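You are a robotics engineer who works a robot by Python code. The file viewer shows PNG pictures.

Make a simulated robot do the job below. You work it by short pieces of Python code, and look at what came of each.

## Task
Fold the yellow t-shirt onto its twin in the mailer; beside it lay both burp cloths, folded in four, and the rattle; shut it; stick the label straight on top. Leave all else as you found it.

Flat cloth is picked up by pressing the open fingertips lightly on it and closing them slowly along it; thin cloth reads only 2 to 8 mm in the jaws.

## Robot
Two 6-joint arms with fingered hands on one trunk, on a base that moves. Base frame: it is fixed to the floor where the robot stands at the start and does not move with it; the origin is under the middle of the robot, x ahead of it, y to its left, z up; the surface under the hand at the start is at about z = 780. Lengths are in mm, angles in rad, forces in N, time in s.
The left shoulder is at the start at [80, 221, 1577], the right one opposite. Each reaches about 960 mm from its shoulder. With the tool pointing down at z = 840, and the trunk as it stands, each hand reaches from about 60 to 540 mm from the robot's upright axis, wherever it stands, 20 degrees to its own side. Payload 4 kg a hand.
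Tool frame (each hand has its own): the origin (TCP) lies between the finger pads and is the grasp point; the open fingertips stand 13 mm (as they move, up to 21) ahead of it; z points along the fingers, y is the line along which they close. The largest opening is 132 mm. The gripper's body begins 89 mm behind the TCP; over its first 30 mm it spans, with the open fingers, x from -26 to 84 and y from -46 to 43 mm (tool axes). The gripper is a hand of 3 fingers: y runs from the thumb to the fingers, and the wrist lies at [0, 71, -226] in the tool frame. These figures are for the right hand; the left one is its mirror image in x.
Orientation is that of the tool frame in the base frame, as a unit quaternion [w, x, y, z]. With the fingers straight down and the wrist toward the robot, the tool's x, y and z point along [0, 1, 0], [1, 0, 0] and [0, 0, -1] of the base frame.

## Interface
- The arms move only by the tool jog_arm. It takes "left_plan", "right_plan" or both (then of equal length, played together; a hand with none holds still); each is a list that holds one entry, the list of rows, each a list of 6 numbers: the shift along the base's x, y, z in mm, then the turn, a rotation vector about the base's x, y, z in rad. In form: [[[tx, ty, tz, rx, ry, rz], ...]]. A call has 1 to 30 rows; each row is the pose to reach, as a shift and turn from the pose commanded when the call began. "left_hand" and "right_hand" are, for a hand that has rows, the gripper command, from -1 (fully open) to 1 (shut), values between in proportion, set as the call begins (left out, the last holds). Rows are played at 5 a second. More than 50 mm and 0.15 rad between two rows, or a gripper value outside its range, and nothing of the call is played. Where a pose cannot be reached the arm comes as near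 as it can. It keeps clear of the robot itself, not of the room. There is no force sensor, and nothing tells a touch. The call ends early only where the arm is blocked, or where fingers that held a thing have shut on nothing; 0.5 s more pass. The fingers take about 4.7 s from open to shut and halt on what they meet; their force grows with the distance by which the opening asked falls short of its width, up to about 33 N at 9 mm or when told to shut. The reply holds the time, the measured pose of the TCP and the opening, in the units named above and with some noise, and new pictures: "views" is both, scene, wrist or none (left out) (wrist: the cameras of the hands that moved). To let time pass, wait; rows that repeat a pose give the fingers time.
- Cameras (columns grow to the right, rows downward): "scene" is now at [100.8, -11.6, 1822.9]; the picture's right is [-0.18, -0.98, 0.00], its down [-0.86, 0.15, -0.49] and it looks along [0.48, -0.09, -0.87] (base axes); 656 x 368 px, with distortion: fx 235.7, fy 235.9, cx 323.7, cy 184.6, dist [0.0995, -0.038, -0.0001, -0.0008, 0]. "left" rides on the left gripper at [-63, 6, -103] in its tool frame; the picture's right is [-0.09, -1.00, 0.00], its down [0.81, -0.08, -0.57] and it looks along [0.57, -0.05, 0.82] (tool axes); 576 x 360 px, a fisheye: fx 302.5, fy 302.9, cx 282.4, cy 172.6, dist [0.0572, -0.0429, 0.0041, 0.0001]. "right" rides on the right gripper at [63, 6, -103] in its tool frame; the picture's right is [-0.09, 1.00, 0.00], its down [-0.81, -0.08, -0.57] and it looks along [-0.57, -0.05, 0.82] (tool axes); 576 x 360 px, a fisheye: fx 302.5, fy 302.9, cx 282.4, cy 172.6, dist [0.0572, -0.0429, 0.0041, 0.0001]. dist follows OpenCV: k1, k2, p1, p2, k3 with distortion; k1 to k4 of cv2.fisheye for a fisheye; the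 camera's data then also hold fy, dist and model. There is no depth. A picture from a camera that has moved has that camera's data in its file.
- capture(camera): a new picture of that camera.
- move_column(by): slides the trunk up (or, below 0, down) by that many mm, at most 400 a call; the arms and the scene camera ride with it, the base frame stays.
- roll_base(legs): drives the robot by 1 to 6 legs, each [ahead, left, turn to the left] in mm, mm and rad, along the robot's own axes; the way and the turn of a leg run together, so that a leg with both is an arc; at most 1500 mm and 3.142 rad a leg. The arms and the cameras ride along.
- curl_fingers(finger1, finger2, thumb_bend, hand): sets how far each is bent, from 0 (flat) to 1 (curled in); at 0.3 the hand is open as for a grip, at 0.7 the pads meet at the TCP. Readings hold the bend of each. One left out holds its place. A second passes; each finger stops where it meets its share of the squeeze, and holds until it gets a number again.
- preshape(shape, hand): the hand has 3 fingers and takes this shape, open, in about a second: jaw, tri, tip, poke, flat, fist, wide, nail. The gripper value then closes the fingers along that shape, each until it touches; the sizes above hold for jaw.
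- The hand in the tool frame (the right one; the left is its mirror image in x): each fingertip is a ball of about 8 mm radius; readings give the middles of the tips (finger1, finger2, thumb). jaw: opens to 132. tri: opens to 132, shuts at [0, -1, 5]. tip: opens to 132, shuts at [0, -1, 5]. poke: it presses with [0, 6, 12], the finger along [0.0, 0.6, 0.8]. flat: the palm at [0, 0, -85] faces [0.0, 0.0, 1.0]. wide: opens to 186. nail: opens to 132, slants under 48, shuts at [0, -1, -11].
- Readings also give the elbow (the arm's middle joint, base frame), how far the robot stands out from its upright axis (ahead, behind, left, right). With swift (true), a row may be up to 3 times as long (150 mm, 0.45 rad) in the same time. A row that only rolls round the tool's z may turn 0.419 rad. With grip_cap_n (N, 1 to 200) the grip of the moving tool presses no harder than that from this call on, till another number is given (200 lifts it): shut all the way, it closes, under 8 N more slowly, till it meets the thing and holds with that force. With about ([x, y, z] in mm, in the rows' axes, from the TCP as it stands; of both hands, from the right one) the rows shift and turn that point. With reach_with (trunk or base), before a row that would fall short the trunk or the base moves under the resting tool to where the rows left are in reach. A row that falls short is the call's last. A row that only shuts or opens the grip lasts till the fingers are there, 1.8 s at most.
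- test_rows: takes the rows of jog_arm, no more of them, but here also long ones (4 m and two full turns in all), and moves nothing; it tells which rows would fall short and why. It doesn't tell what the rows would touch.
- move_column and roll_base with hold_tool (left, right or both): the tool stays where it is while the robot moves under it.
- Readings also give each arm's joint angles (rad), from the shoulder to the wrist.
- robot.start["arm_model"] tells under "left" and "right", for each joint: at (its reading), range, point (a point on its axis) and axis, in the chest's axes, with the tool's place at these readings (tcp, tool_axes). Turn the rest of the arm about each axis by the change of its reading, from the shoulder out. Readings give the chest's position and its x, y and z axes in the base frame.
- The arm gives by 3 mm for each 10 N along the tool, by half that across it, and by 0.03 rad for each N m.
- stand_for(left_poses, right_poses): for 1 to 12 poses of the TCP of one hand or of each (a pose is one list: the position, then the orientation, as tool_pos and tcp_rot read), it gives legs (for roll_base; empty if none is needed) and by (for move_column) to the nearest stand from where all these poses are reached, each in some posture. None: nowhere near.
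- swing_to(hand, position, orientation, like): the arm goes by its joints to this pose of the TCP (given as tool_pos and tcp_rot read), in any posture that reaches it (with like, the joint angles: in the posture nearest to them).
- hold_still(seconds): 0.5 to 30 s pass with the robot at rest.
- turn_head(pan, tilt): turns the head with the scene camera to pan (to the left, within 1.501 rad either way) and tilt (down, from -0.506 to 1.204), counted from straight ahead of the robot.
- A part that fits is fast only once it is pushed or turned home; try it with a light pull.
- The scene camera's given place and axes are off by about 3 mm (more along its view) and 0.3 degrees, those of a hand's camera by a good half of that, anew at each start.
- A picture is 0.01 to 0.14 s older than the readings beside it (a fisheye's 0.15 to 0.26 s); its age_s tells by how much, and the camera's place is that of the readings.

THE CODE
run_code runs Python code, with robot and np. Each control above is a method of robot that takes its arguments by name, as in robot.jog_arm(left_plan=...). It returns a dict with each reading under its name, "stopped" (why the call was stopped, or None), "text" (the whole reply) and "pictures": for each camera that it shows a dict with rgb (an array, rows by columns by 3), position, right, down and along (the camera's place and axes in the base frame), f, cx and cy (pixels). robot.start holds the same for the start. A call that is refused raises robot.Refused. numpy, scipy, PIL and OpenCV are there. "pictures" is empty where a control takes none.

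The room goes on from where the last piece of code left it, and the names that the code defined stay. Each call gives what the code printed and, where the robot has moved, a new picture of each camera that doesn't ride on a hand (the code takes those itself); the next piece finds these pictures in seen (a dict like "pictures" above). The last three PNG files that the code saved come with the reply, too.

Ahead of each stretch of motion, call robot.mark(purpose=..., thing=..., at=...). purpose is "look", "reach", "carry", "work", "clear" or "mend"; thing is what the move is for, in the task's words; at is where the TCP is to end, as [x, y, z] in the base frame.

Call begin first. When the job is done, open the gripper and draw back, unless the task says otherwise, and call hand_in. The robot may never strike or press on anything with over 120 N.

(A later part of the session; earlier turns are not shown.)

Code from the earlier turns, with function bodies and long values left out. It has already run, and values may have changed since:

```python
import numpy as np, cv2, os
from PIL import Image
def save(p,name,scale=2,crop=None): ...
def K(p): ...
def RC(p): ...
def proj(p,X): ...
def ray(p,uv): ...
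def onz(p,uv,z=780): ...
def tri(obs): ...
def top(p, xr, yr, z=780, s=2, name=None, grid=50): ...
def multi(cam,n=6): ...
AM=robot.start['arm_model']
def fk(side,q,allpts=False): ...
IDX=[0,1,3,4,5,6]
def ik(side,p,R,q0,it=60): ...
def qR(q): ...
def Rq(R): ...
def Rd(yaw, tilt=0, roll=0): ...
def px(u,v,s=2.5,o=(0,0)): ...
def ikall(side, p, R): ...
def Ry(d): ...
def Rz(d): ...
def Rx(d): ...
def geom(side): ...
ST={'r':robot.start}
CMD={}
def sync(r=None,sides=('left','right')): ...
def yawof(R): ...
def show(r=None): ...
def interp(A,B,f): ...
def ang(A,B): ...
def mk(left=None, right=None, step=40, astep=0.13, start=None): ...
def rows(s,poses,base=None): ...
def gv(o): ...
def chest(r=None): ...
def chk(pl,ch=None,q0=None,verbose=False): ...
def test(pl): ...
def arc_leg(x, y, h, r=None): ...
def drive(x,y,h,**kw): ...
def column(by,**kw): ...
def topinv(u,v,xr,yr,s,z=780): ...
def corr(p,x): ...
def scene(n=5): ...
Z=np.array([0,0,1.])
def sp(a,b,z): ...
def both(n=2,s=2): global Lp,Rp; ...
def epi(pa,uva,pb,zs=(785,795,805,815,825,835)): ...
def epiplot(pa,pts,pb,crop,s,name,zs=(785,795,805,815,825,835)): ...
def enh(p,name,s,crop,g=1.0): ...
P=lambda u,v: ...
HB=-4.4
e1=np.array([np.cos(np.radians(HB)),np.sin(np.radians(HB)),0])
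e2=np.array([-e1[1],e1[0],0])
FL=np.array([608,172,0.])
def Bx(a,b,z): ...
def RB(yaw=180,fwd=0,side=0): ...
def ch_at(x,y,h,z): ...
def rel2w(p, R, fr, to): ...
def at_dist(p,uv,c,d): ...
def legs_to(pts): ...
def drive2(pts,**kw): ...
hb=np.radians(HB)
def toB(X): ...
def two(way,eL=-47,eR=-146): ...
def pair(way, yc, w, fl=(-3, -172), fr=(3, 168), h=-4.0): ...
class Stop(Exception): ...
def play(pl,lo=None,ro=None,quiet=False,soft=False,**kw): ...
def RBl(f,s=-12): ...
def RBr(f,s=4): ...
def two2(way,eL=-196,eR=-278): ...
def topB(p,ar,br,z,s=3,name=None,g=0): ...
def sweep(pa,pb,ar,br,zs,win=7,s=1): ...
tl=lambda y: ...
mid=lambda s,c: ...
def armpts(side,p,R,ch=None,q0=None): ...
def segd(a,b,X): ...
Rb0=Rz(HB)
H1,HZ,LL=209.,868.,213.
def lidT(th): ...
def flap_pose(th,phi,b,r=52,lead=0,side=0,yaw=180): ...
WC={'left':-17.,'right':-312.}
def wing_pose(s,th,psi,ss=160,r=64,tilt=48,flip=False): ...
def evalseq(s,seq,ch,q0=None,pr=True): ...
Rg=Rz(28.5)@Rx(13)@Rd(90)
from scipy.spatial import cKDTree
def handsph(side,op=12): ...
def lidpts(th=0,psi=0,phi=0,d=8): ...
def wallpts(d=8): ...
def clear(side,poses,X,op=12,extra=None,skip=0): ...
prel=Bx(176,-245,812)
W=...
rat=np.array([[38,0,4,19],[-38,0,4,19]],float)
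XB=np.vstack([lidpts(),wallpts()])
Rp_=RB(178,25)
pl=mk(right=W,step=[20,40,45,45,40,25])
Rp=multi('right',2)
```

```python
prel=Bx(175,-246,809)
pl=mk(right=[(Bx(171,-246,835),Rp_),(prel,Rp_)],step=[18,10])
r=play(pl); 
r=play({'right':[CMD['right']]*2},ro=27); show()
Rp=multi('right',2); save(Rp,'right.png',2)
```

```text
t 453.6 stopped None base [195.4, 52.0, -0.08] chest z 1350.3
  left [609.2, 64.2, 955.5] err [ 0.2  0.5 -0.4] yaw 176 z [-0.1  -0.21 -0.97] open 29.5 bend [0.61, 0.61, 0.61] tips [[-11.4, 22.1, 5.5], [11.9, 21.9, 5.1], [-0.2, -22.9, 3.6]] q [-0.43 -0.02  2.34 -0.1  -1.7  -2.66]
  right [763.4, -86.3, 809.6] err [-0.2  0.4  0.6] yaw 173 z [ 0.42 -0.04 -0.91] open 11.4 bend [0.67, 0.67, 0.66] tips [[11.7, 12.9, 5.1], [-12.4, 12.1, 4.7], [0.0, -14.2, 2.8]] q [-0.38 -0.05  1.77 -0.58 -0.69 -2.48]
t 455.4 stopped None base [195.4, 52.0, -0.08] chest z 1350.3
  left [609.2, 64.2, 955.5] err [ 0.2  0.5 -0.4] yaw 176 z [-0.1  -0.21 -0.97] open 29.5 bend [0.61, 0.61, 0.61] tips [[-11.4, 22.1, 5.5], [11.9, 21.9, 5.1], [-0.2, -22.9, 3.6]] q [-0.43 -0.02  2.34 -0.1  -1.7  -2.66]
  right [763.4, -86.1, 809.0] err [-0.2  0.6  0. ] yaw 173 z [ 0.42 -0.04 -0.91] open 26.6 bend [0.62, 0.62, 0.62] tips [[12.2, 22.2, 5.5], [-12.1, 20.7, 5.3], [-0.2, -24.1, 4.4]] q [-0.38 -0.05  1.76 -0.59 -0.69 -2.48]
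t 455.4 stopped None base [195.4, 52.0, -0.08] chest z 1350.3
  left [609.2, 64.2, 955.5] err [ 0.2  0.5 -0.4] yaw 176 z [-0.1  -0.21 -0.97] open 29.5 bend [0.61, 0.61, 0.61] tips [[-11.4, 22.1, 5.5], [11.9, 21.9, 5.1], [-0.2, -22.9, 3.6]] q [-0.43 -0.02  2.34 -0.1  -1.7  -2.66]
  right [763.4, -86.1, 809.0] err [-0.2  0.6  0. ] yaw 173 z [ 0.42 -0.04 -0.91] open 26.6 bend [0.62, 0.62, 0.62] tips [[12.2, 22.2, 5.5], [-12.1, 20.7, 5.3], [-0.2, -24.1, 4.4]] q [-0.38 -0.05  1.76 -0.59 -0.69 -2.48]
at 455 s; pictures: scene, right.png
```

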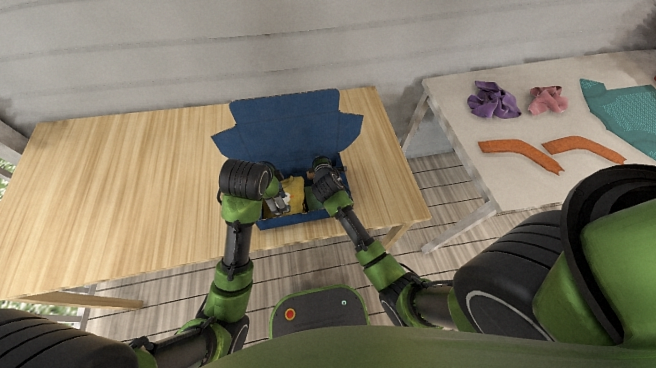

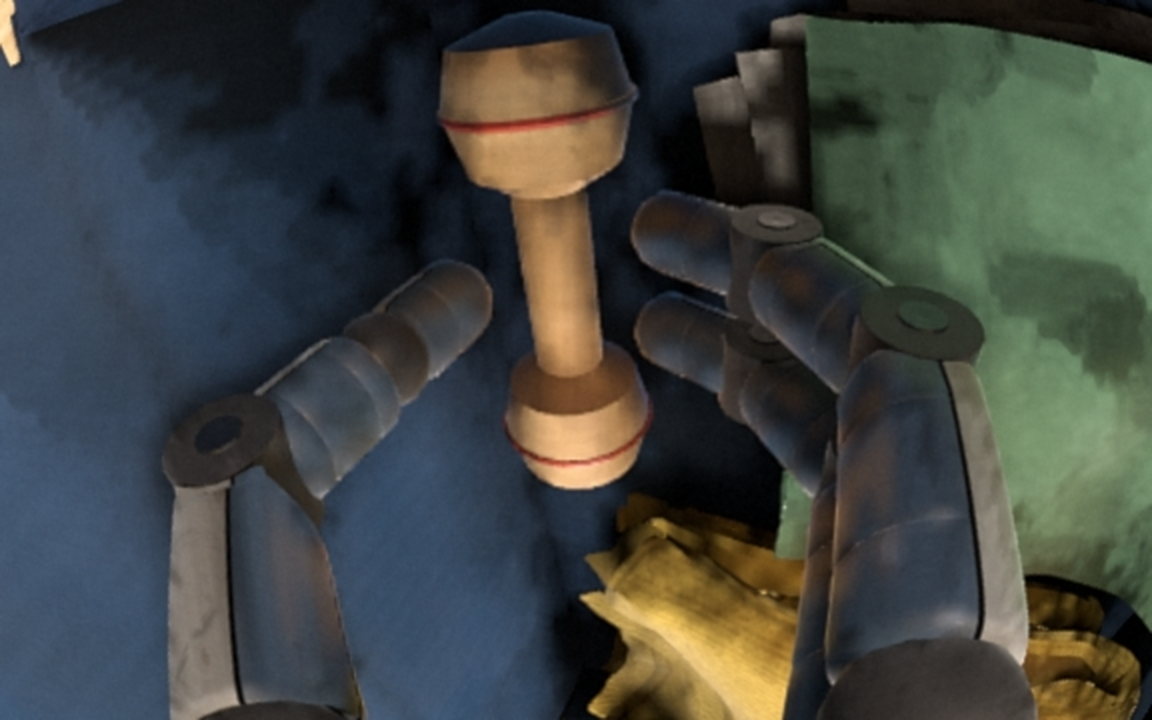

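```python
print(np.round(np.array(AM['right']['range'])[IDX],2))
def wseq(s,tilt,flip=False,thmax=58,ss=160,r=58):
    L=[(0,p_) for p_ in (0,15,30,45,60,75,92)]+[(t,92) for t in np.linspace(0,thmax,7)[1:]]
    return L,[wing_pose(s,t,p_,ss,r,tilt,flip) for t,p_ in L]
XW=wallpts()
ch=chest()
for tilt in (0,15,25,35,48):
  for flip in (False,True):
    print('tilt',tilt,'flip',flip)
    for s in ('left','right'):
        L,seq=wseq(s,tilt,flip)
        out=evalseq(s,seq,ch)
    S=handsph('right',4)
    p,R=seq[-1]; Wp=p+S[:,:3]@R.T
    d=cKDTree(XW).query(Wp)[0]-S[:,3]
    print('     lowest',round((Wp[:,2]-S[:,3]).min()),'wall clr',round(d.min()),d.argmin())
```

```text
[[-1.87  1.87]
 [-1.15  2.16]
 [ 0.03  2.57]
 [-2.86  2.86]
 [-2.01  2.01]
 [-3.    3.  ]]
tilt 0 flip False
    left no start
    right no start
     lowest 884 wall clr 22 0
tilt 0 flip True
    left no start
    right no start
     lowest 884 wall clr 17 7
tilt 15 flip False
    left bad [5, 6, 7] q0 [ 0.07  0.46  1.92  0.25 -1.67 -3.  ] qN [-0.82 -0.44  2.06 -1.32 -1.57 -0.22]
    right bad [1, 2, 3, 4, 5, 6, 7, 8, 9, 10, 11, 12] q0 [ 0.12  0.46  1.9  -2.86  1.67  0.11] qN [-0.77 -0.67  2.57 -2.86  1.87  2.49]
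     lowest 854 wall clr 21 0
tilt 15 flip True
    left no start
    right no start
     lowest 883 wall clr 15 7
tilt 25 flip False
    left bad [6] q0 [ 0.15  0.44  1.89  0.43 -1.63 -2.95] qN [-0.85 -0.44  1.94 -1.46 -1.57  0.01]
    left bad [1, 2, 3, 4, 5, 6, 7, 8, 9, 10, 11, 12] q0 [ 0.15  0.44  1.89 -2.71  1.63  0.19] qN [-1.22 -0.63  2.57 -2.86  2.01  2.87]
    right bad [6] q0 [ 0.19  0.45  1.87  0.46 -1.63 -2.98] qN [-0.78 -0.48  1.97 -1.46 -1.48  0.02]
    right bad [1, 2, 3, 4, 5, 6, 7, 8, 9, 10, 11, 12] q0 [ 0.19  0.45  1.87 -2.68  1.63  0.16] qN [-1.14 -0.69  2.57 -2.86  2.01  2.82]
     lowest 833 wall clr 20 3
tilt 25 flip True
    left no start
    right no start
     lowest 878 wall clr 15 7
tilt 35 flip False
    left bad [] q0 [ 0.23  0.42  1.85  0.61 -1.57 -2.91] qN [-0.86 -0.42  1.81 -1.59 -1.58  0.23]
    left bad [2, 3, 4, 5, 6, 7, 8, 9, 10, 11, 12] q0 [ 0.23  0.42  1.85 -2.53  1.57  0.23] qN [-1.57 -0.84  2.57 -2.86  2.01  3.  ]
    right bad [] q0 [ 0.26  0.44  1.82  0.64 -1.58 -2.94] qN [-0.79 -0.45  1.83 -1.6  -1.51  0.25]
    right bad [2, 3, 4, 5, 6, 7, 8, 9, 10, 11, 12] q0 [ 0.26  0.44  1.82 -2.51  1.58  0.2 ] qN [-1.53 -0.9   2.57 -2.86  2.01  3.  ]
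     lowest 813 wall clr 13 4
tilt 35 flip True
    left no start
    right no start
     lowest 838 wall clr 13 9
tilt 48 flip False
    left bad [] q0 [ 0.31  0.4   1.77  0.83 -1.49 -2.88] qN [-0.83 -0.35  1.6  -1.75 -1.64  0.52]
    left bad [3, 4, 5, 6, 7, 8, 9, 10, 11, 12] q0 [ 0.31  0.4   1.77 -2.31  1.49  0.26] qN [-1.87 -1.09  2.57 -2.86  2.01  3.  ]
    right bad [] q0 [ 0.34  0.42  1.74  0.85 -1.51 -2.92] qN [-0.76 -0.39  1.63 -1.78 -1.57  0.54]
    right bad [3, 4, 5, 6, 7, 8, 9, 10, 11, 12] q0 [ 0.34  0.42  1.74 -2.29  1.51  0.23] qN [-1.87 -1.15  2.57 -2.86  2.01  3.  ]
     lowest 790 wall clr 1 4
tilt 48 flip True
    left no start
    right no start
     lowest 786 wall clr 7 10
at 455 s; pictures: none, as the robot has not moved
```

```python
def wpose(s,th,psi,ss=160,r=58,tilt=36,lean=0):
    p,R=wing_pose(s,th,psi,ss,r,tilt)
    c=p+R[:,2]*4.5
    R2=R@Rx(-lean)      # wrist toward the thumb's side
    return c-R2[:,2]*4.5,R2
for s in ('left','right'):
    p,R=wpose(s,0,96,lean=12); print(s,toB(p+R@np.array([0,71,-226])).round(),toB(p).round())
def back(ps,d): return (ps[0]-ps[1][:,2]*d,ps[1])
GL,GR=wpose('left',0,0,lean=-5),wpose('right',0,0,lean=-5)
preL,preR=back(GL,52),back(GR,52)
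print(toB(preL[0]),toB(preR[0]))
cL=CMD['left']; cR=CMD['right']
def mid(a,b,t): return interp(a,b,t)[1]
WR=[(Bx(163,-246,850),cR[1]),(Bx(135,-262,925),mid(cR,preR,.15)),(Bx(130,-345,1030),mid(cR,preR,.6)),(preR[0]-e1*35+Z*6,mid(cR,preR,.9)),preR]
WL=[(cL[0]+np.array([8,10,8]),cL[1]),(cL[0]+np.array([45,55,50]),mid(cL,preL,.25)),(Bx(130,15,1055),mid(cL,preL,.65)),(preL[0]-e1*35+Z*6,mid(cL,preL,.9)),preL]
pl=mk(left=WL,right=WR,step=[22,40,47,40,20]); Q=chk(pl)
XB=np.vstack([lidpts(),wallpts()])
for s in pl: print(s,[c[:3] for c in clear(s,pl[s],XB,30)])
test(pl);
```

```text
left [[  13.  -59. 1222.]] [[ 149.  -22. 1032.]]
right [[  13. -270. 1222.]] [[ 149. -307. 1032.]]
[[ 204.1   74.1 1073.5]] [[ 204.1 -403.1 1073.5]]
left n 13 bad rows [] qmin [-0.4   0.    1.94 -0.09 -1.77 -2.88] qmax [ 0.31  0.44  2.37  0.65 -1.6  -2.67]
right n 13 bad rows [] qmin [-0.38 -0.08  1.82 -0.54 -1.66 -2.95] qmax [ 0.35  0.46  2.3   0.68 -0.74 -2.53]
left [(79, 7, 249), (82, 7, 246), (96, 7, 240), (110, 7, 237), (103, 18, 236), (77, 18, 229), (53, 18, 228), (34, 16, 234), (30, 15, 241), (28, 14, 243), (32, 14, 247), (27, 14, 246), (29, 14, 246)]
right [(4, 16, 135), (10, 16, 155), (19, 16, 180), (28, 16, 203), (37, 16, 225), (37, 16, 217), (37, 16, 220), (37, 16, 237), (27, 16, 244), (26, 14, 245), (34, 14, 243), (27, 14, 242), (29, 14, 242)]
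every row is in reach
left fingertips at the last pose, as now bent (base frame): [[797.0, 238.0, 1060.0], [795.0, 219.0, 1074.0], [841.0, 228.0, 1071.0]]
right fingertips at the last pose, as now bent (base frame): [[759.0, -249.0, 1061.0], [761.0, -230.0, 1075.0], [805.0, -246.0, 1072.0]]
at 455 s; pictures: scene
```

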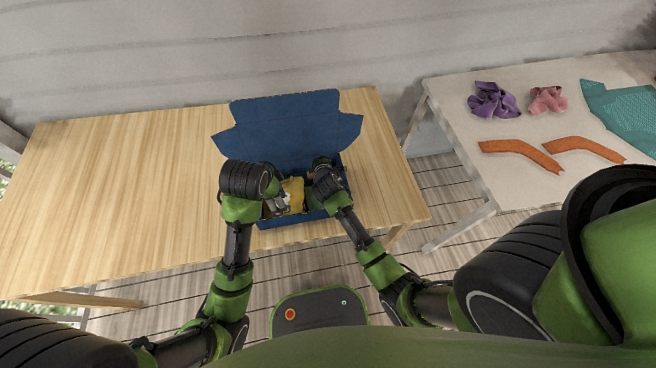

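```python
robot.mark(purpose='clear',thing='rattle',at=WR[1][0].round().tolist())
r=play({'right':pl['right'][:4]})
robot.mark(purpose='reach',thing="wings of the mailer's lid",at=preR[0].round().tolist())
pl2=mk(left=WL[1:],right=[(Bx(132,-300,975),mid(cR,preR,.35))]+WR[2:],step=[45,47,40,20])
for s in pl2: print(s,[c[0] for c in clear(s,pl2[s],XB,42)])
r=play(pl2,lo=42,ro=42); show()
both(); S1=scene(5); 
Image.fromarray(S1['rgb'][70:250,190:390]).resize((1000,900),Image.BICUBIC).save('s.png')
```

```text
t 456.8 stopped None base [195.4, 52.0, -0.08] chest z 1350.3
  left [609.1, 64.2, 955.5] err [ 0.1  0.5 -0.4] yaw 176 z [-0.1  -0.21 -0.97] open 29.5 bend [0.61, 0.61, 0.61] tips [[-11.4, 22.1, 5.5], [11.9, 21.9, 5.1], [-0.2, -22.9, 3.6]] q [-0.43 -0.02  2.34 -0.1  -1.7  -2.66]
  right [731.8, -94.7, 899.9] err [-0.4  0.3 -0.1] yaw 173 z [ 0.4   0.03 -0.92] open 26.0 bend [0.62, 0.62, 0.62] tips [[12.2, 22.2, 5.5], [-12.2, 22.1, 4.8], [-0.1, -23.1, 5.2]] q [-0.34 -0.09  2.09 -0.35 -0.94 -2.71]
left [99, 100, 75, 51, 29, 25, 24, 31, 28, 33]
right [28, 33, 33, 32, 32, 22, 22, 32, 28, 33]
t 459.4 stopped None base [195.4, 52.0, -0.08] chest z 1350.3
  left [818.3, 231.0, 1072.5] err [ 1.1  0.8 -1. ] yaw 179 z [ 0.04 -0.59 -0.81] open 42.9 bend [0.57, 0.57, 0.57] tips [[-11.7, 28.7, 5.5], [12.0, 29.1, 4.7], [0.0, -30.7, 3.1]] q [ 0.31  0.44  1.96  0.65 -1.61 -2.87]
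  right [781.1, -245.2, 1073.4] err [ 0.5  0.4 -0.1] yaw 173 z [ 0.13  0.58 -0.81] open 39.8 bend [0.58, 0.57, 0.58] tips [[12.0, 28.3, 6.3], [-12.3, 29.6, 4.6], [0.7, -30.1, 5.1]] q [ 0.34  0.46  1.93  0.69 -1.62 -2.9 ]
t 459.4 stopped None base [195.4, 52.0, -0.08] chest z 1350.3
  left [818.3, 231.0, 1072.5] err [ 1.1  0.8 -1. ] yaw 179 z [ 0.04 -0.59 -0.81] open 42.9 bend [0.57, 0.57, 0.57] tips [[-11.7, 28.7, 5.5], [12.0, 29.1, 4.7], [0.0, -30.7, 3.1]] q [ 0.31  0.44  1.96  0.65 -1.61 -2.87]
  right [781.1, -245.2, 1073.4] err [ 0.5  0.4 -0.1] yaw 173 z [ 0.13  0.58 -0.81] open 39.8 bend [0.58, 0.57, 0.58] tips [[12.0, 28.3, 6.3], [-12.3, 29.6, 4.6], [0.7, -30.1, 5.1]] q [ 0.34  0.46  1.93  0.69 -1.62 -2.9 ]
at 459 s; pictures: scene, left.png, right.png, s.png
```

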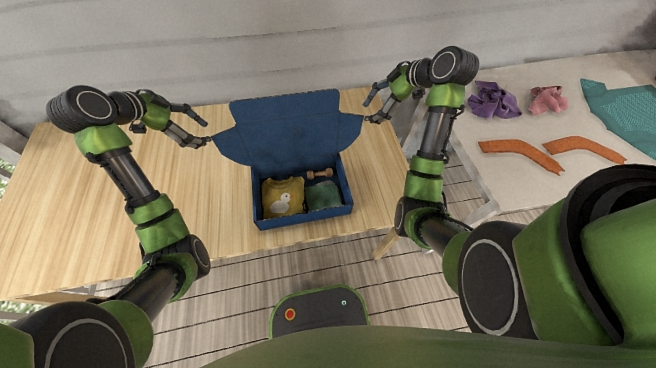

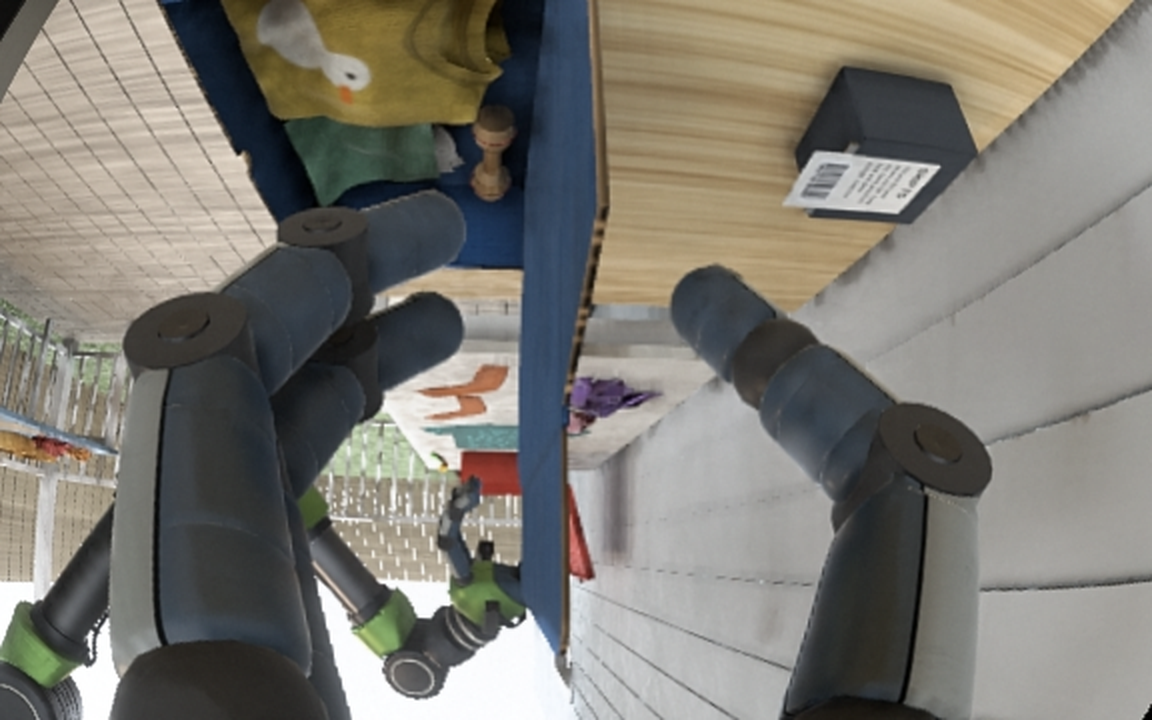

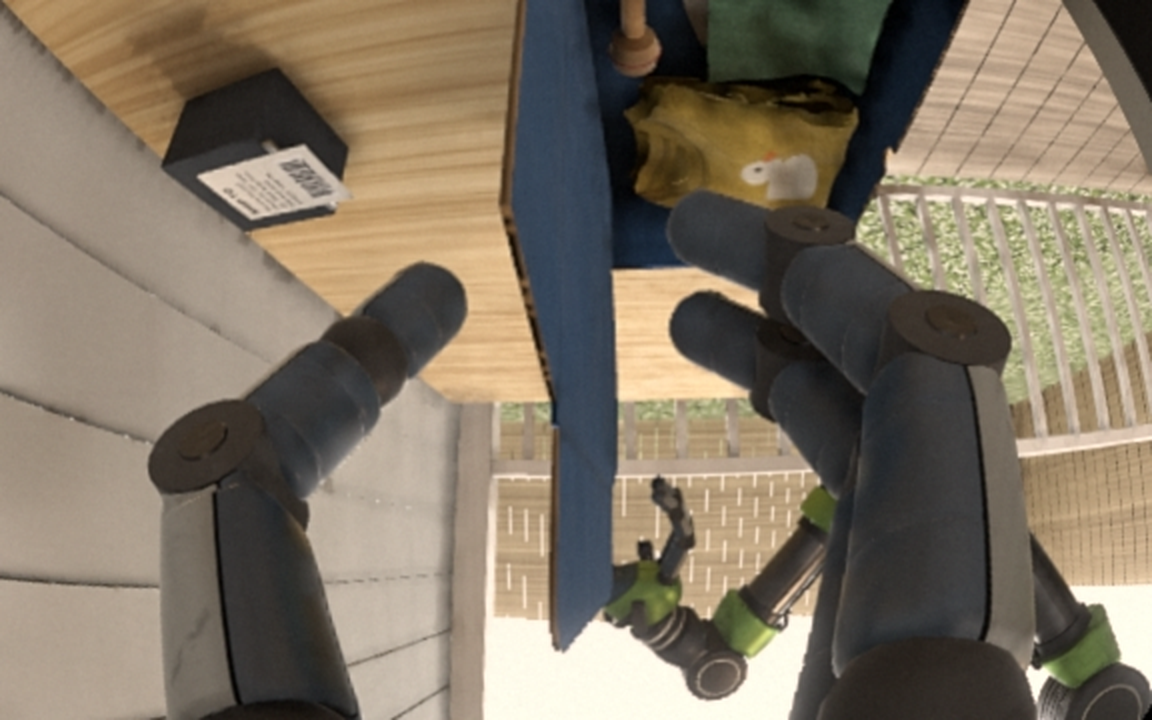

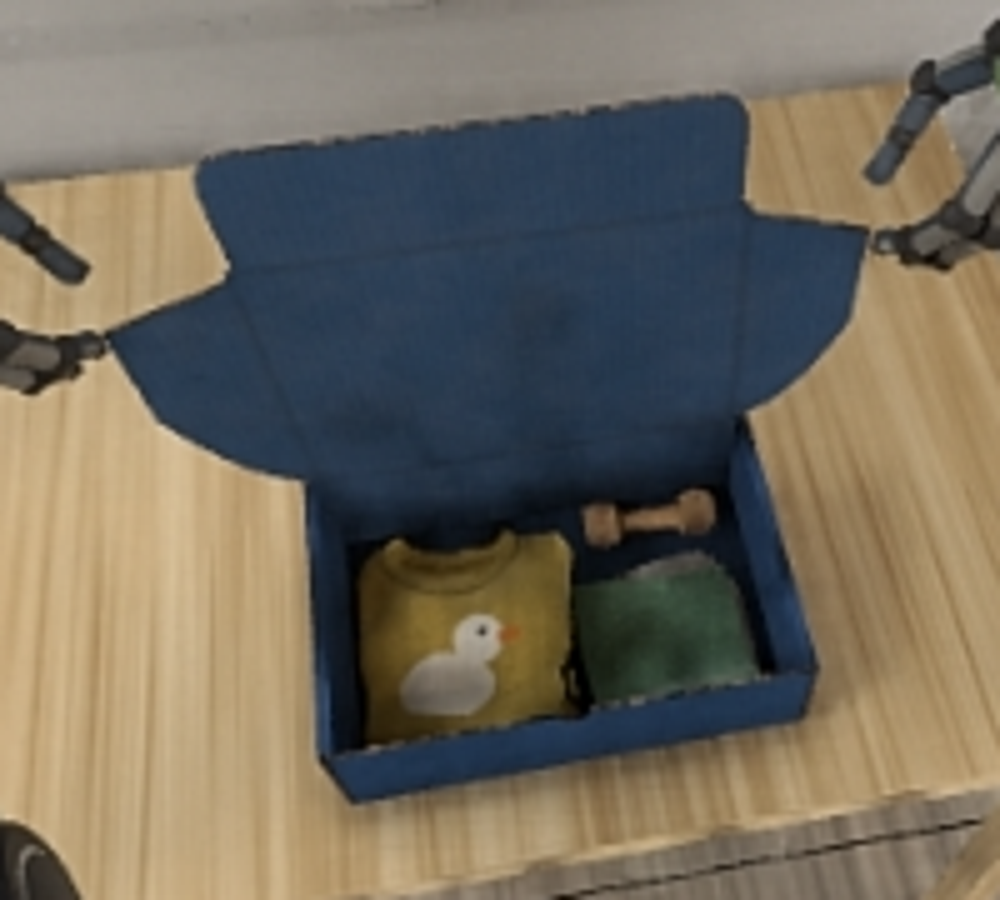

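```python
Lp=multi('left',8);Rp=multi('right',8); L1,R1=Lp,Rp
def crop(p,u0,v0,u1,v1,s,name=None,g=0):
    im=cv2.resize(p['rgb'][v0:v1,u0:u1],None,fx=s,fy=s,interpolation=cv2.INTER_CUBIC)
    if g:
        lab=cv2.cvtColor(im,cv2.COLOR_RGB2LAB); lab[...,0]=cv2.createCLAHE(2.5*g,(3,3)).apply(lab[...,0]); im=cv2.cvtColor(lab,cv2.COLOR_LAB2RGB)
    if name: Image.fromarray(im).save(name)
    return im
a=crop(L1,380,20,500,125,8); b=crop(R1,70,20,190,125,8)
Image.fromarray(np.hstack([a,b])).save('lab.png')
a=crop(L1,240,80,330,345,4,g=1); b=crop(R1,235,80,325,345,4,g=1)
Image.fromarray(np.hstack([a,b])).save('edge.png')
```

```text
at 459 s; pictures: lab.png, edge.png
```

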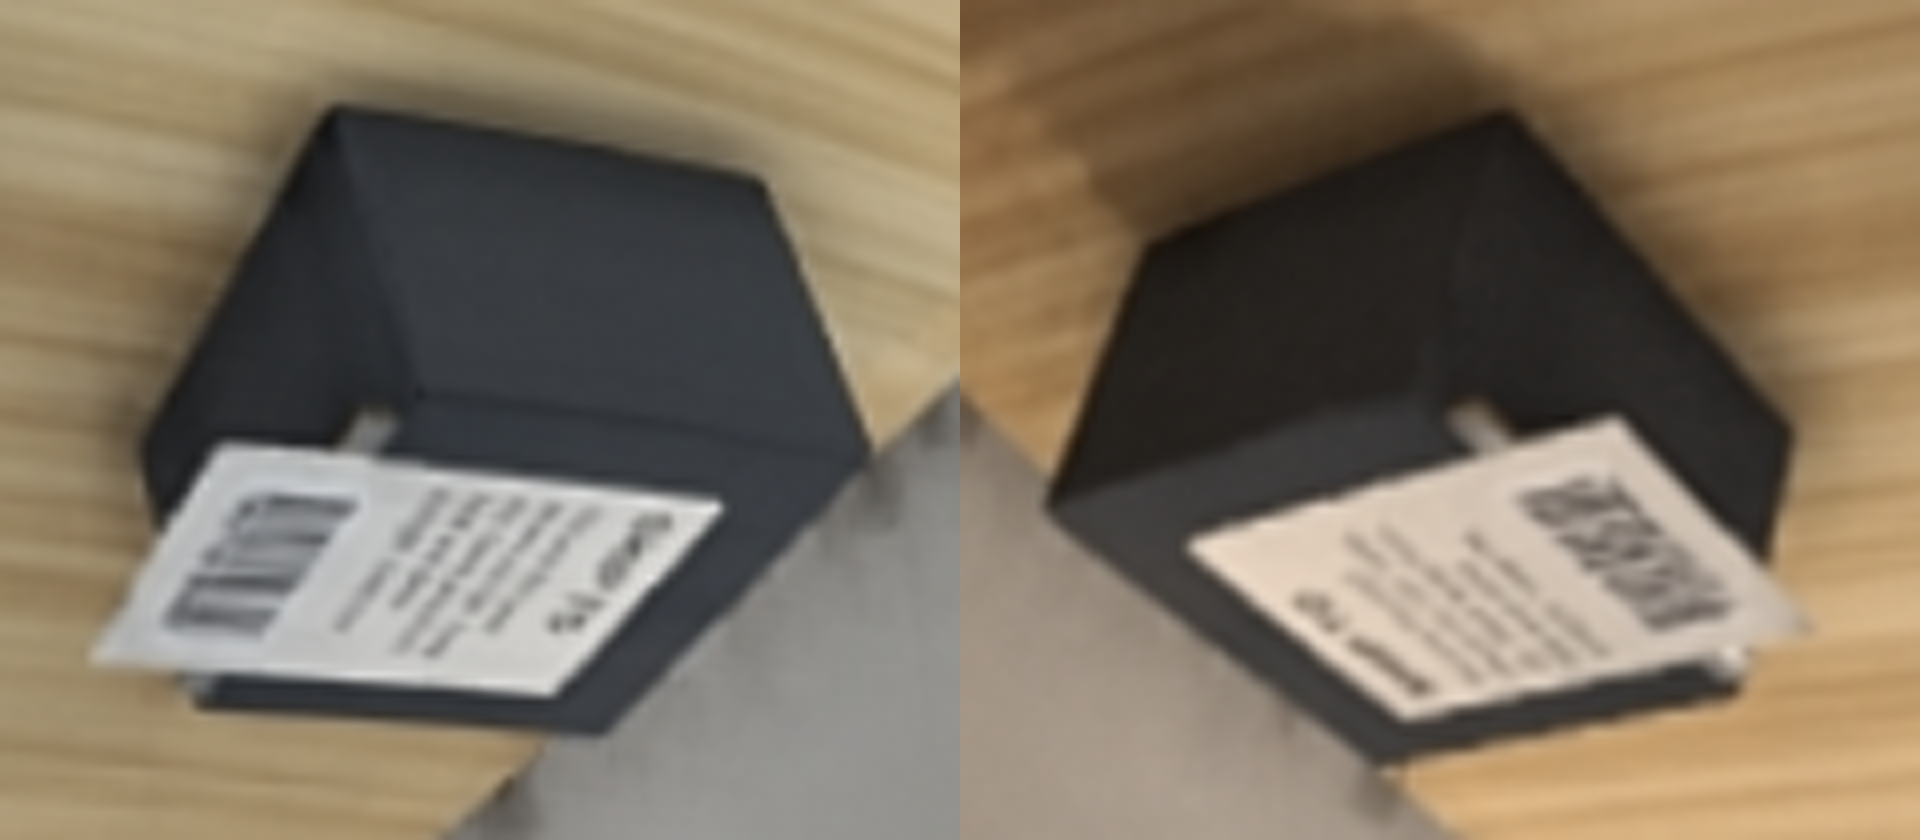

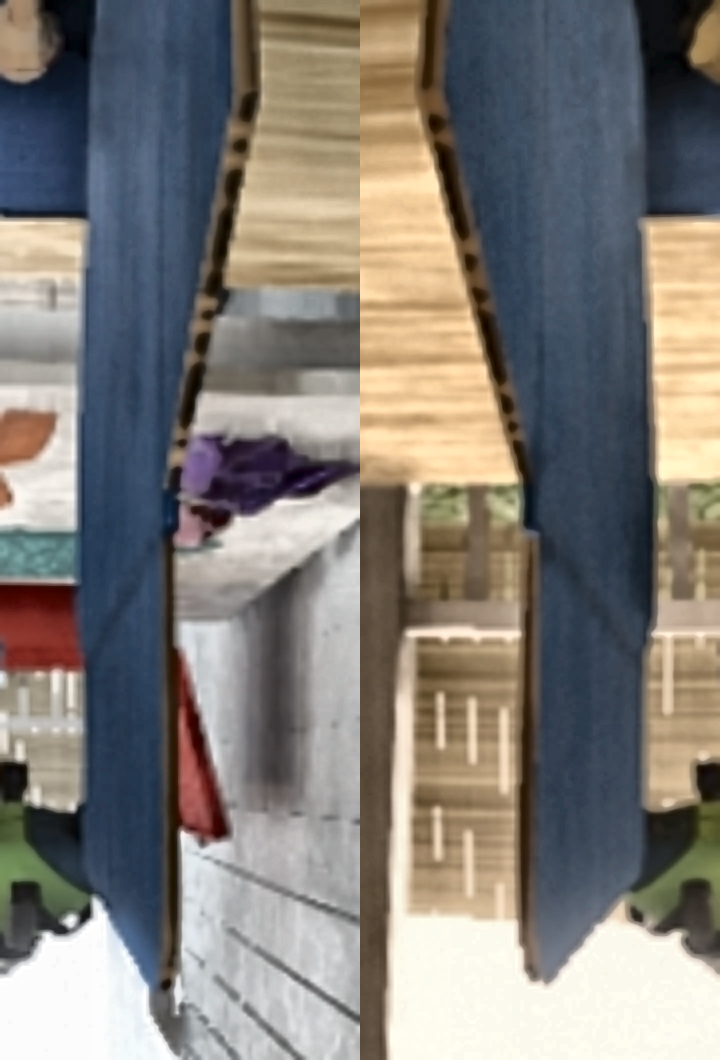

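```python
la=lambda u,v:px(u,v,8,(380,20)); lb=lambda u,v:px(u-960,v,8,(70,20))
C={'FL':((221,443),(1815,630)),'FR':((88,661),(1617,416)),'BL':((724,502),(1405,721)),'BR':((554,696),(1186,543)),
   'dTBL':((873,462),(1388,771)),'dTBR':((605,736),(1046,506)),'dTFL':((420,393),(1742,692)),'dTFR':((195,709),(1440,400))}
LAB={}
for k,(a,b) in C.items():
    X,res=tri([(L1,la(*a)),(R1,lb(*b))]); LAB[k]=X; print(k,X,res)
print(np.linalg.norm(LAB['FL']-LAB['FR']),np.linalg.norm(LAB['BL']-LAB['BR']),np.linalg.norm(LAB['FL']-LAB['BL']),np.linalg.norm(LAB['FR']-LAB['BR']))
ea=lambda u,v:px(u,v,4,(240,80)); eb=lambda u,v:px(u-360,v,4,(235,80)); sc=lambda u,v:px(u,v,5,(190,70))
for k,o in {'tipL':[(L1,ea(246,98)),(S1,sc(106,337))],'tipR':[(R1,eb(430,95)),(S1,sc(869,229))],
            'creaseL':[(L1,ea(168,535)),(R1,eb(643,652))],'creaseR':[(L1,ea(84,655)),(R1,eb(534,535))],
            'creaseL3':[(L1,ea(168,535)),(R1,eb(643,652)),(S1,sc(231,273))],'creaseR3':[(L1,ea(84,655)),(R1,eb(534,535)),(S1,sc(746,205))],
            'notchL':[(L1,ea(174,490)),(S1,sc(228,283))],'notchR':[(R1,eb(528,485)),(S1,sc(750,211))],
            'topL':[(L1,ea(165,990)),(R1,eb(628,892))],'topR':[(L1,ea(94,895)),(R1,eb(540,982))]}.items():
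    X,res=tri(o); print(k,toB(X).round(1),res)
```

```text
FL [1017.    12.   852.2] [0.2 0.2]
FR [1018.4  -64.4  852. ] [1. 1.]
BL [1130.9   16.1  853.6] [0.2 0.2]
BR [1133.5  -60.7  853.1] [1.1 1.1]
dTBL [1154.7   37.3  853.1] [1.2 1.2]
dTBR [1160.9  -80.1  849.7] [1.5 1.5]
dTFL [1048.7   32.8  851.1] [0.8 0.8]
dTFR [1049.8  -79.8  852. ] [1.6 1.6]
76.41308788421 76.84562446880109 113.9823670573656 115.16470813578267
tipL [[ 214.2   66.4 1040.1]] [2.4 2.4]
tipR [[ 220.  -395.  1041.4]] [1.9 1.9]
creaseL [[ 217.3  -30.4 1073.1]] [1.7 1.7]
creaseR [[ 221.  -288.9 1072.7]] [2.6 2.6]
creaseL3 [[ 216.5  -14.8 1073.8]] [3.3 3.  1. ]
creaseR3 [[ 219.8 -312.9 1073.6]] [4.8 5.1 1.6]
notchL [[ 215.9  -10.6 1069. ]] [1.9 1.9]
notchR [[ 219.4 -316.8 1070. ]] [1.4 1.4]
topL [[ 220.3  -65.4 1162.5]] [1.4 1.4]
topR [[ 222.1 -271.  1161.5]] [1.3 1.3]
at 459 s; pictures: none, as the robot has not moved
```

```python
def overlay(p,lines,s=3,box=None,name=None,g=0):
    u0,v0,u1,v1=box or (0,0,p['rgb'].shape[1],p['rgb'].shape[0])
    im=crop(p,u0,v0,u1,v1,s,g=g).copy()
    for a,b,col in lines:
        X=np.linspace(a,b,25); ok=(X-p['position'])@p['along']>10
        uv=(proj(p,X)-np.array([u0,v0])+0.5)*s-0.5
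        for i in range(24):
            if ok[i] and ok[i+1] and i%2==0: cv2.line(im,tuple(np.round(uv[i]*16).astype(int)),tuple(np.round(uv[i+1]*16).astype(int)),col,1,cv2.LINE_AA,4)
    if name: Image.fromarray(im).save(name)
    return im
def boxlines():
    r_=(255,60,60);g_=(60,255,60)
    return [(Bx(0,0,868),Bx(0,-329,868),r_),(Bx(0,0,868),Bx(209,0,868),r_),(Bx(0,-329,868),Bx(209,-329,868),r_),(Bx(209,0,868),Bx(209,-329,868),r_),
     (Bx(0,0,781),Bx(0,-329,781),g_),(Bx(0,0,781),Bx(0,0,868),g_),(Bx(0,-329,781),Bx(0,-329,868),g_)]
overlay(S1,boxlines(),8,(240,140,365,240),'s.png',g=1)
a=overlay(L1,boxlines(),4,(70,0,320,150),g=1); b=overlay(R1,boxlines(),4,(250,0,500,150),g=1)
Image.fromarray(np.vstack([a,b])).save('t.png')
```

```text
at 459 s; pictures: s.png, t.png
```

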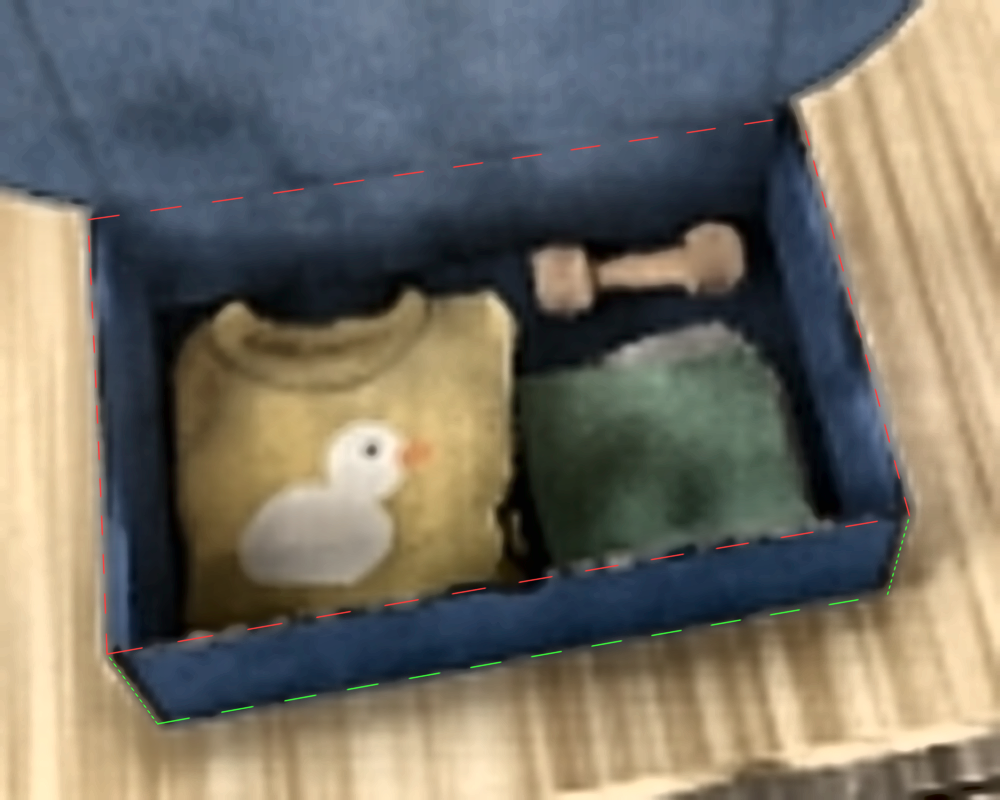

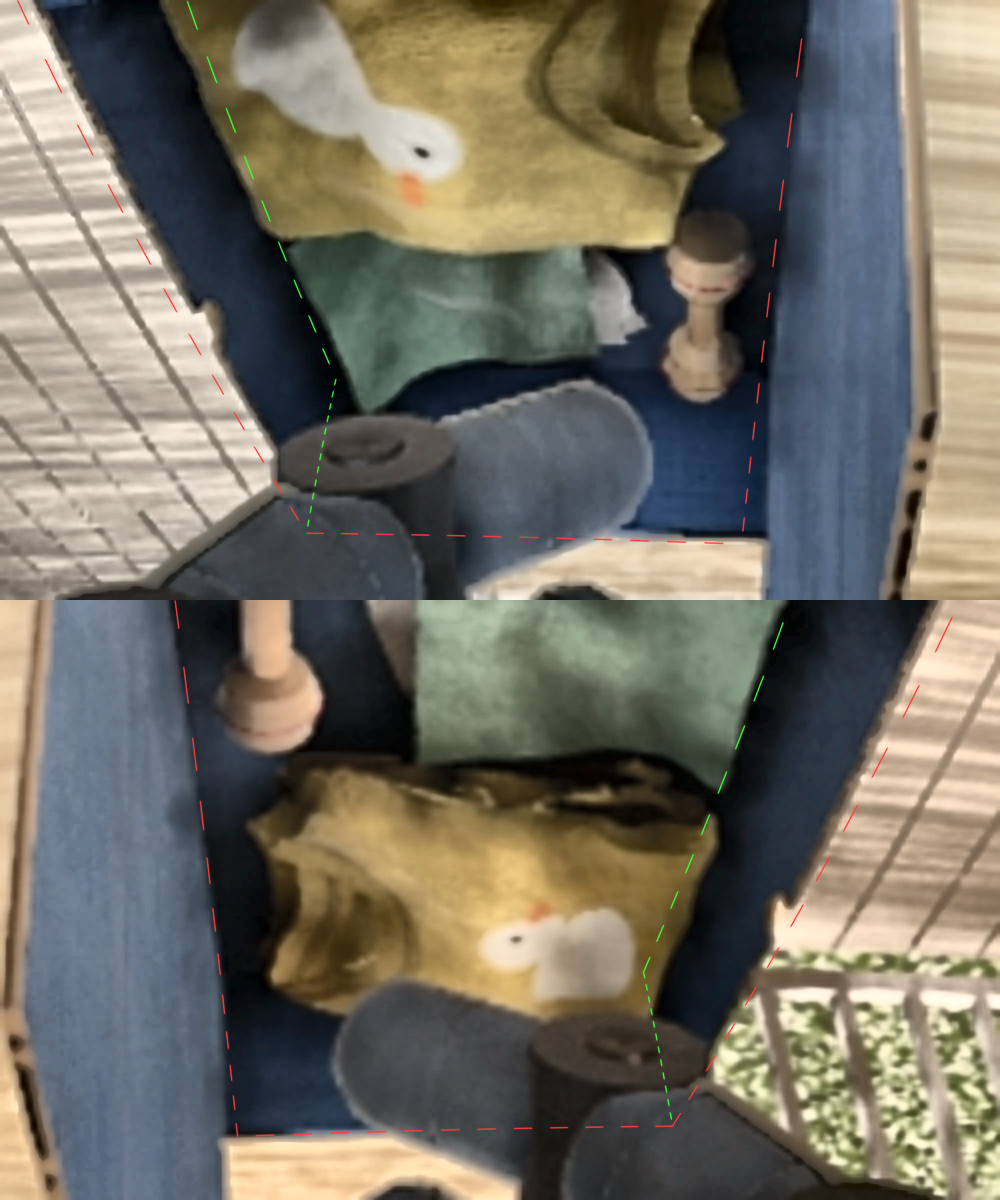

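```python
ta=lambda u,v:px(u,v,4,(70,0)); tb=lambda u,v:px(u,v-600,4,(250,0)); ts=lambda u,v:px(u,v,8,(240,140))
for o in ([(L1,ta(196,305)),(R1,tb(770,947))],[(L1,ta(214,353)),(R1,tb(791,907))]):
    X,res=tri(o); print(toB(X).round(1),res)
for z in (862,866,870):
    print(z,[toB(onz(p,uv,z))[0,:2].round(1).tolist() for p,uv in [(L1,ta(45,20)),(L1,ta(130,180)),(L1,ta(262,432)),(R1,tb(930,615)),(R1,tb(860,760)),(R1,tb(725,1025)),(S1,ts(200,634)),(S1,ts(815,523))]])
    print('  hinge/wing root',[toB(onz(p,uv,z))[0,:2].round(1).tolist() for p,uv in [(L1,ta(766,540)),(R1,tb(222,1138)),(S1,ts(95,212)),(S1,ts(793,103))]])
```

```text
[[   5.3 -150.9  866.8]] [2.2 2.2]
[[   5.2 -177.4  868.5]] [0.8 0.8]
862 [[1.2, -18.1], [4.0, -87.6], [2.9, -245.3], [2.4, -309.8], [2.5, -247.5], [-1.0, -83.7], [3.9, -35.3], [6.2, -290.7]]
  hinge/wing root [[221.3, -336.3], [216.8, 14.1], [216.6, -2.1], [220.8, -328.2]]
866 [[4.2, -14.9], [6.9, -83.4], [5.9, -238.4], [5.3, -313.0], [5.4, -251.7], [2.0, -90.4], [2.2, -36.0], [4.5, -290.0]]
  hinge/wing root [[220.7, -328.1], [216.4, 5.8], [213.8, -3.0], [218.0, -327.3]]
870 [[7.2, -11.7], [9.9, -79.1], [8.9, -231.7], [8.3, -316.2], [8.5, -255.9], [5.1, -97.1], [0.5, -36.8], [2.8, -289.3]]
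  hinge/wing root [[220.3, -319.9], [215.9, -2.4], [210.9, -3.9], [215.1, -326.5]]
at 459 s; pictures: none, as the robot has not moved
```

```python
print(HB,hb,FL,np.round(Rb0,3))
def setbox(fl,h):
    global FL,HB,hb,e1,e2,Rb0
    FL=np.array([fl[0],fl[1],0.]); HB=h; hb=np.radians(h); Rb0=Rz(h); e1=Rb0[:,0].copy(); e2=Rb0[:,1].copy()
old=(FL.copy(),HB)
setbox(Bx(3.3,0.5,0),HB+0.55); LL=206.; H1=209.5; HZ=867.5; WC={'left':-16.,'right':-315.}
GL,GR=wpose('left',-0.9,0,lean=-3),wpose('right',-1.1,0,lean=-3)
print(toB(GL[0]),toB(GR[0]))
pl=mk(left=[GL],right=[GR],step=18); chk(pl)
r=play(pl,lo=30,ro=30); show(); both()
```

```text
-4.4 -0.07679448708775051 [608. 172.   0.] [[ 0.997  0.077  0.   ]
 [-0.077  0.997 -0.   ]
 [-0.     0.     1.   ]]
[[ 211.8   44.6 1031.1]] [[ 212.4 -375.6 1031.1]]
left n 4 bad rows [] qmin [ 0.24  0.41  1.86  0.61 -1.59 -2.89] qmax [ 0.29  0.43  1.93  0.64 -1.53 -2.88]
right n 4 bad rows [] qmin [ 0.27  0.44  1.81  0.64 -1.6  -2.94] qmax [ 0.32  0.45  1.89  0.67 -1.54 -2.92]
t 460.6 stopped None base [195.4, 52.0, -0.08] chest z 1350.3
  left [826.0, 203.4, 1030.2] err [ 0.3  0.8 -0.9] yaw 178 z [ 0.   -0.59 -0.81] open 29.9 bend [0.61, 0.61, 0.61] tips [[-12.1, 23.2, 5.0], [11.8, 22.4, 4.4], [0.5, -24.2, 3.8]] q [ 0.24  0.4   1.88  0.61 -1.53 -2.89]
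  right [798.6, -216.5, 1031.0] err [ 0.6  0.3 -0.1] yaw 174 z [ 0.08  0.58 -0.81] open 28.6 bend [0.61, 0.61, 0.62] tips [[11.4, 22.8, 5.3], [-11.2, 23.1, 5.0], [0.5, -24.5, 5.5]] q [ 0.27  0.43  1.83  0.65 -1.54 -2.93]
t 460.6 stopped None base [195.4, 52.0, -0.08] chest z 1350.3
  left [826.0, 203.4, 1030.2] err [ 0.3  0.8 -0.9] yaw 178 z [ 0.   -0.59 -0.81] open 29.9 bend [0.61, 0.61, 0.61] tips [[-12.1, 23.2, 5.0], [11.8, 22.4, 4.4], [0.5, -24.2, 3.8]] q [ 0.24  0.4   1.88  0.61 -1.53 -2.89]
  right [798.6, -216.5, 1031.0] err [ 0.6  0.3 -0.1] yaw 174 z [ 0.08  0.58 -0.81] open 28.6 bend [0.61, 0.61, 0.62] tips [[11.4, 22.8, 5.3], [-11.2, 23.1, 5.0], [0.5, -24.5, 5.5]] q [ 0.27  0.43  1.83  0.65 -1.54 -2.93]
at 461 s; pictures: scene, left.png, right.png
```

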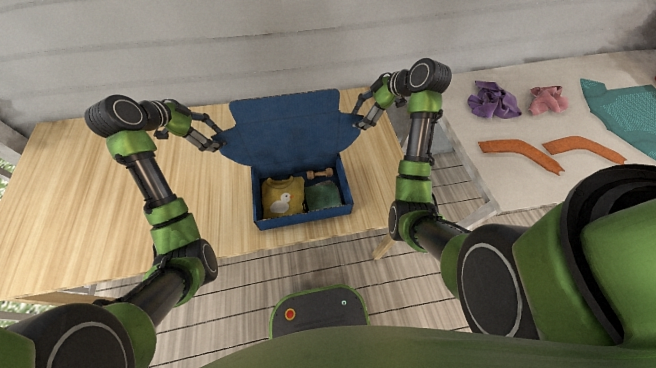

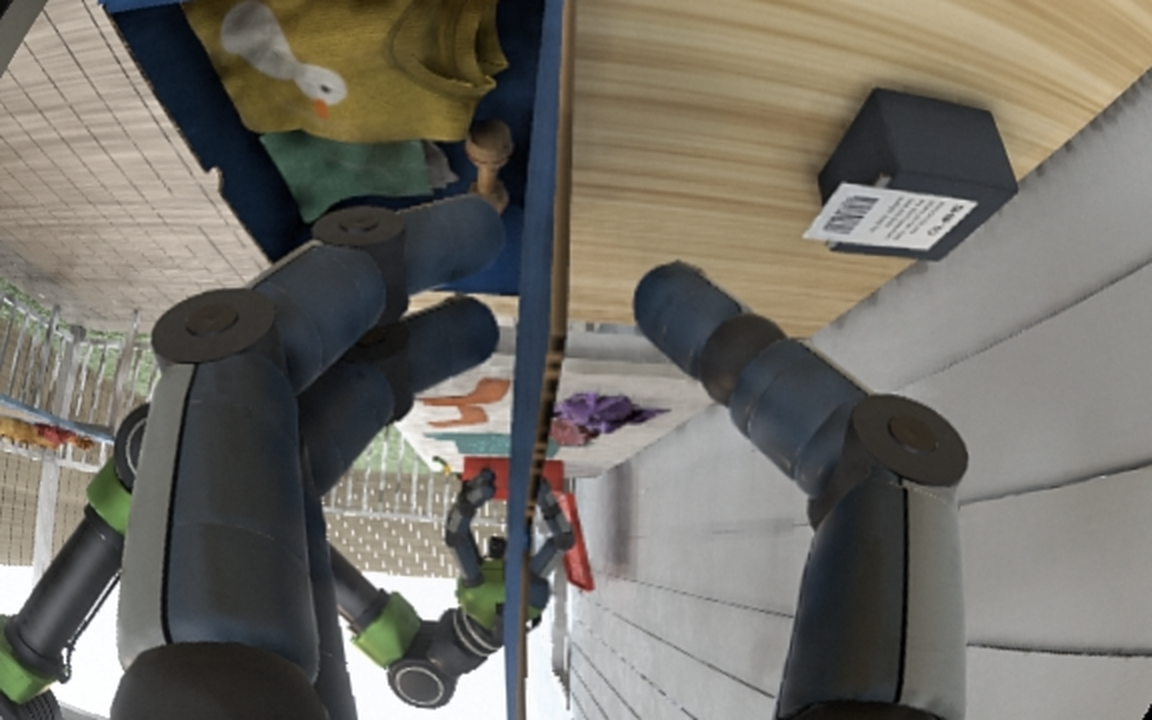

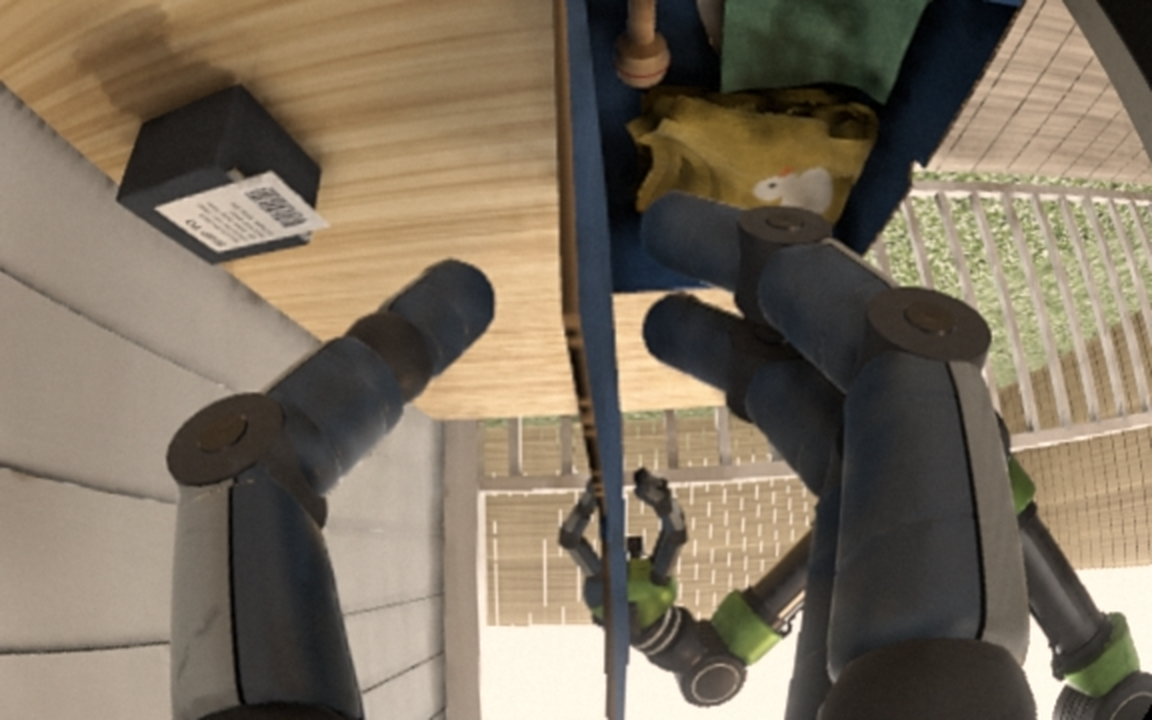

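```python
r=play({'left':[CMD['left']]*2,'right':[CMD['right']]*2},lo=0,ro=0,grip_cap_n=10); 
def wl(psi): return -3+13*min(psi,96)/96
def wplan(L): return {s:[wpose(s,t,p_,lean=wl(p_)) for t,p_ in L] for s in ('left','right')}
La=[(-0.5,3),(0,8)]+[(0,p_) for p_ in np.arange(14,51,6)]
pl=wplan(La)
robot.mark(purpose='work',thing="wings of the mailer's lid",at=wpose('right',0,96)[0].round().tolist())
chk(wplan(La+[(0,p_) for p_ in np.arange(56,97,5)]+[(t,96) for t in np.arange(4,59,4)]))
r=play(pl); show(); both()
```

```text
t 462.8 stopped None base [195.4, 52.0, -0.08] chest z 1350.3
  left [825.9, 203.3, 1030.1] err [ 0.2  0.7 -1. ] yaw 178 z [ 0.01 -0.59 -0.81] open 0.0 bend [0.69, 0.69, 0.7] tips [[-11.7, 9.1, 4.8], [12.1, 8.6, 4.4], [0.5, -5.7, 4.2]] q [ 0.24  0.4   1.88  0.61 -1.53 -2.89]
  right [798.5, -216.2, 1030.9] err [ 0.5  0.6 -0.2] yaw 174 z [ 0.08  0.58 -0.81] open 0.0 bend [0.7, 0.7, 0.7] tips [[12.3, 8.1, 4.6], [-12.2, 8.4, 5.4], [0.3, -6.6, 3.7]] q [ 0.27  0.43  1.83  0.64 -1.54 -2.93]
left n 32 bad rows [] qmin [-0.78 -0.49  1.88 -1.59 -1.96 -2.85] qmax [ 0.23  0.38  2.36  0.57 -1.35  0.26]
right n 32 bad rows [] qmin [-0.67 -0.53  1.86 -1.62 -1.92 -2.9 ] qmax [ 0.27  0.41  2.38  0.61 -1.21  0.29]
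t 465.2 stopped None base [195.3, 52.0, -0.08] chest z 1350.3
  left [776.7, 187.6, 1030.3] err [ 0.9  3.2 -0.8] yaw -136 z [ 0.38 -0.45 -0.81] open 1.5 bend [0.7, 0.7, 0.7] tips [[-11.8, 9.6, 3.8], [12.0, 8.1, 4.0], [0.5, -5.7, 4.2]] q [ 0.01  0.15  2.28 -0.16 -1.57 -2.13]
  right [750.4, -194.1, 1031.9] err [-0.  -2.   0.8] yaw 128 z [ 0.44  0.39 -0.81] open 0.0 bend [0.7, 0.7, 0.7] tips [[12.3, 8.2, 5.6], [-11.5, 8.0, 5.2], [0.3, -6.6, 3.7]] q [ 0.06  0.16  2.26 -0.1  -1.56 -2.17]
t 465.2 stopped None base [195.3, 52.0, -0.08] chest z 1350.3
  left [776.7, 187.6, 1030.3] err [ 0.9  3.2 -0.8] yaw -136 z [ 0.38 -0.45 -0.81] open 1.5 bend [0.7, 0.7, 0.7] tips [[-11.8, 9.6, 3.8], [12.0, 8.1, 4.0], [0.5, -5.7, 4.2]] q [ 0.01  0.15  2.28 -0.16 -1.57 -2.13]
  right [750.4, -194.1, 1031.9] err [-0.  -2.   0.8] yaw 128 z [ 0.44  0.39 -0.81] open 0.0 bend [0.7, 0.7, 0.7] tips [[12.3, 8.2, 5.6], [-11.5, 8.0, 5.2], [0.3, -6.6, 3.7]] q [ 0.06  0.16  2.26 -0.1  -1.56 -2.17]
at 465 s; pictures: scene, left.png, right.png
```

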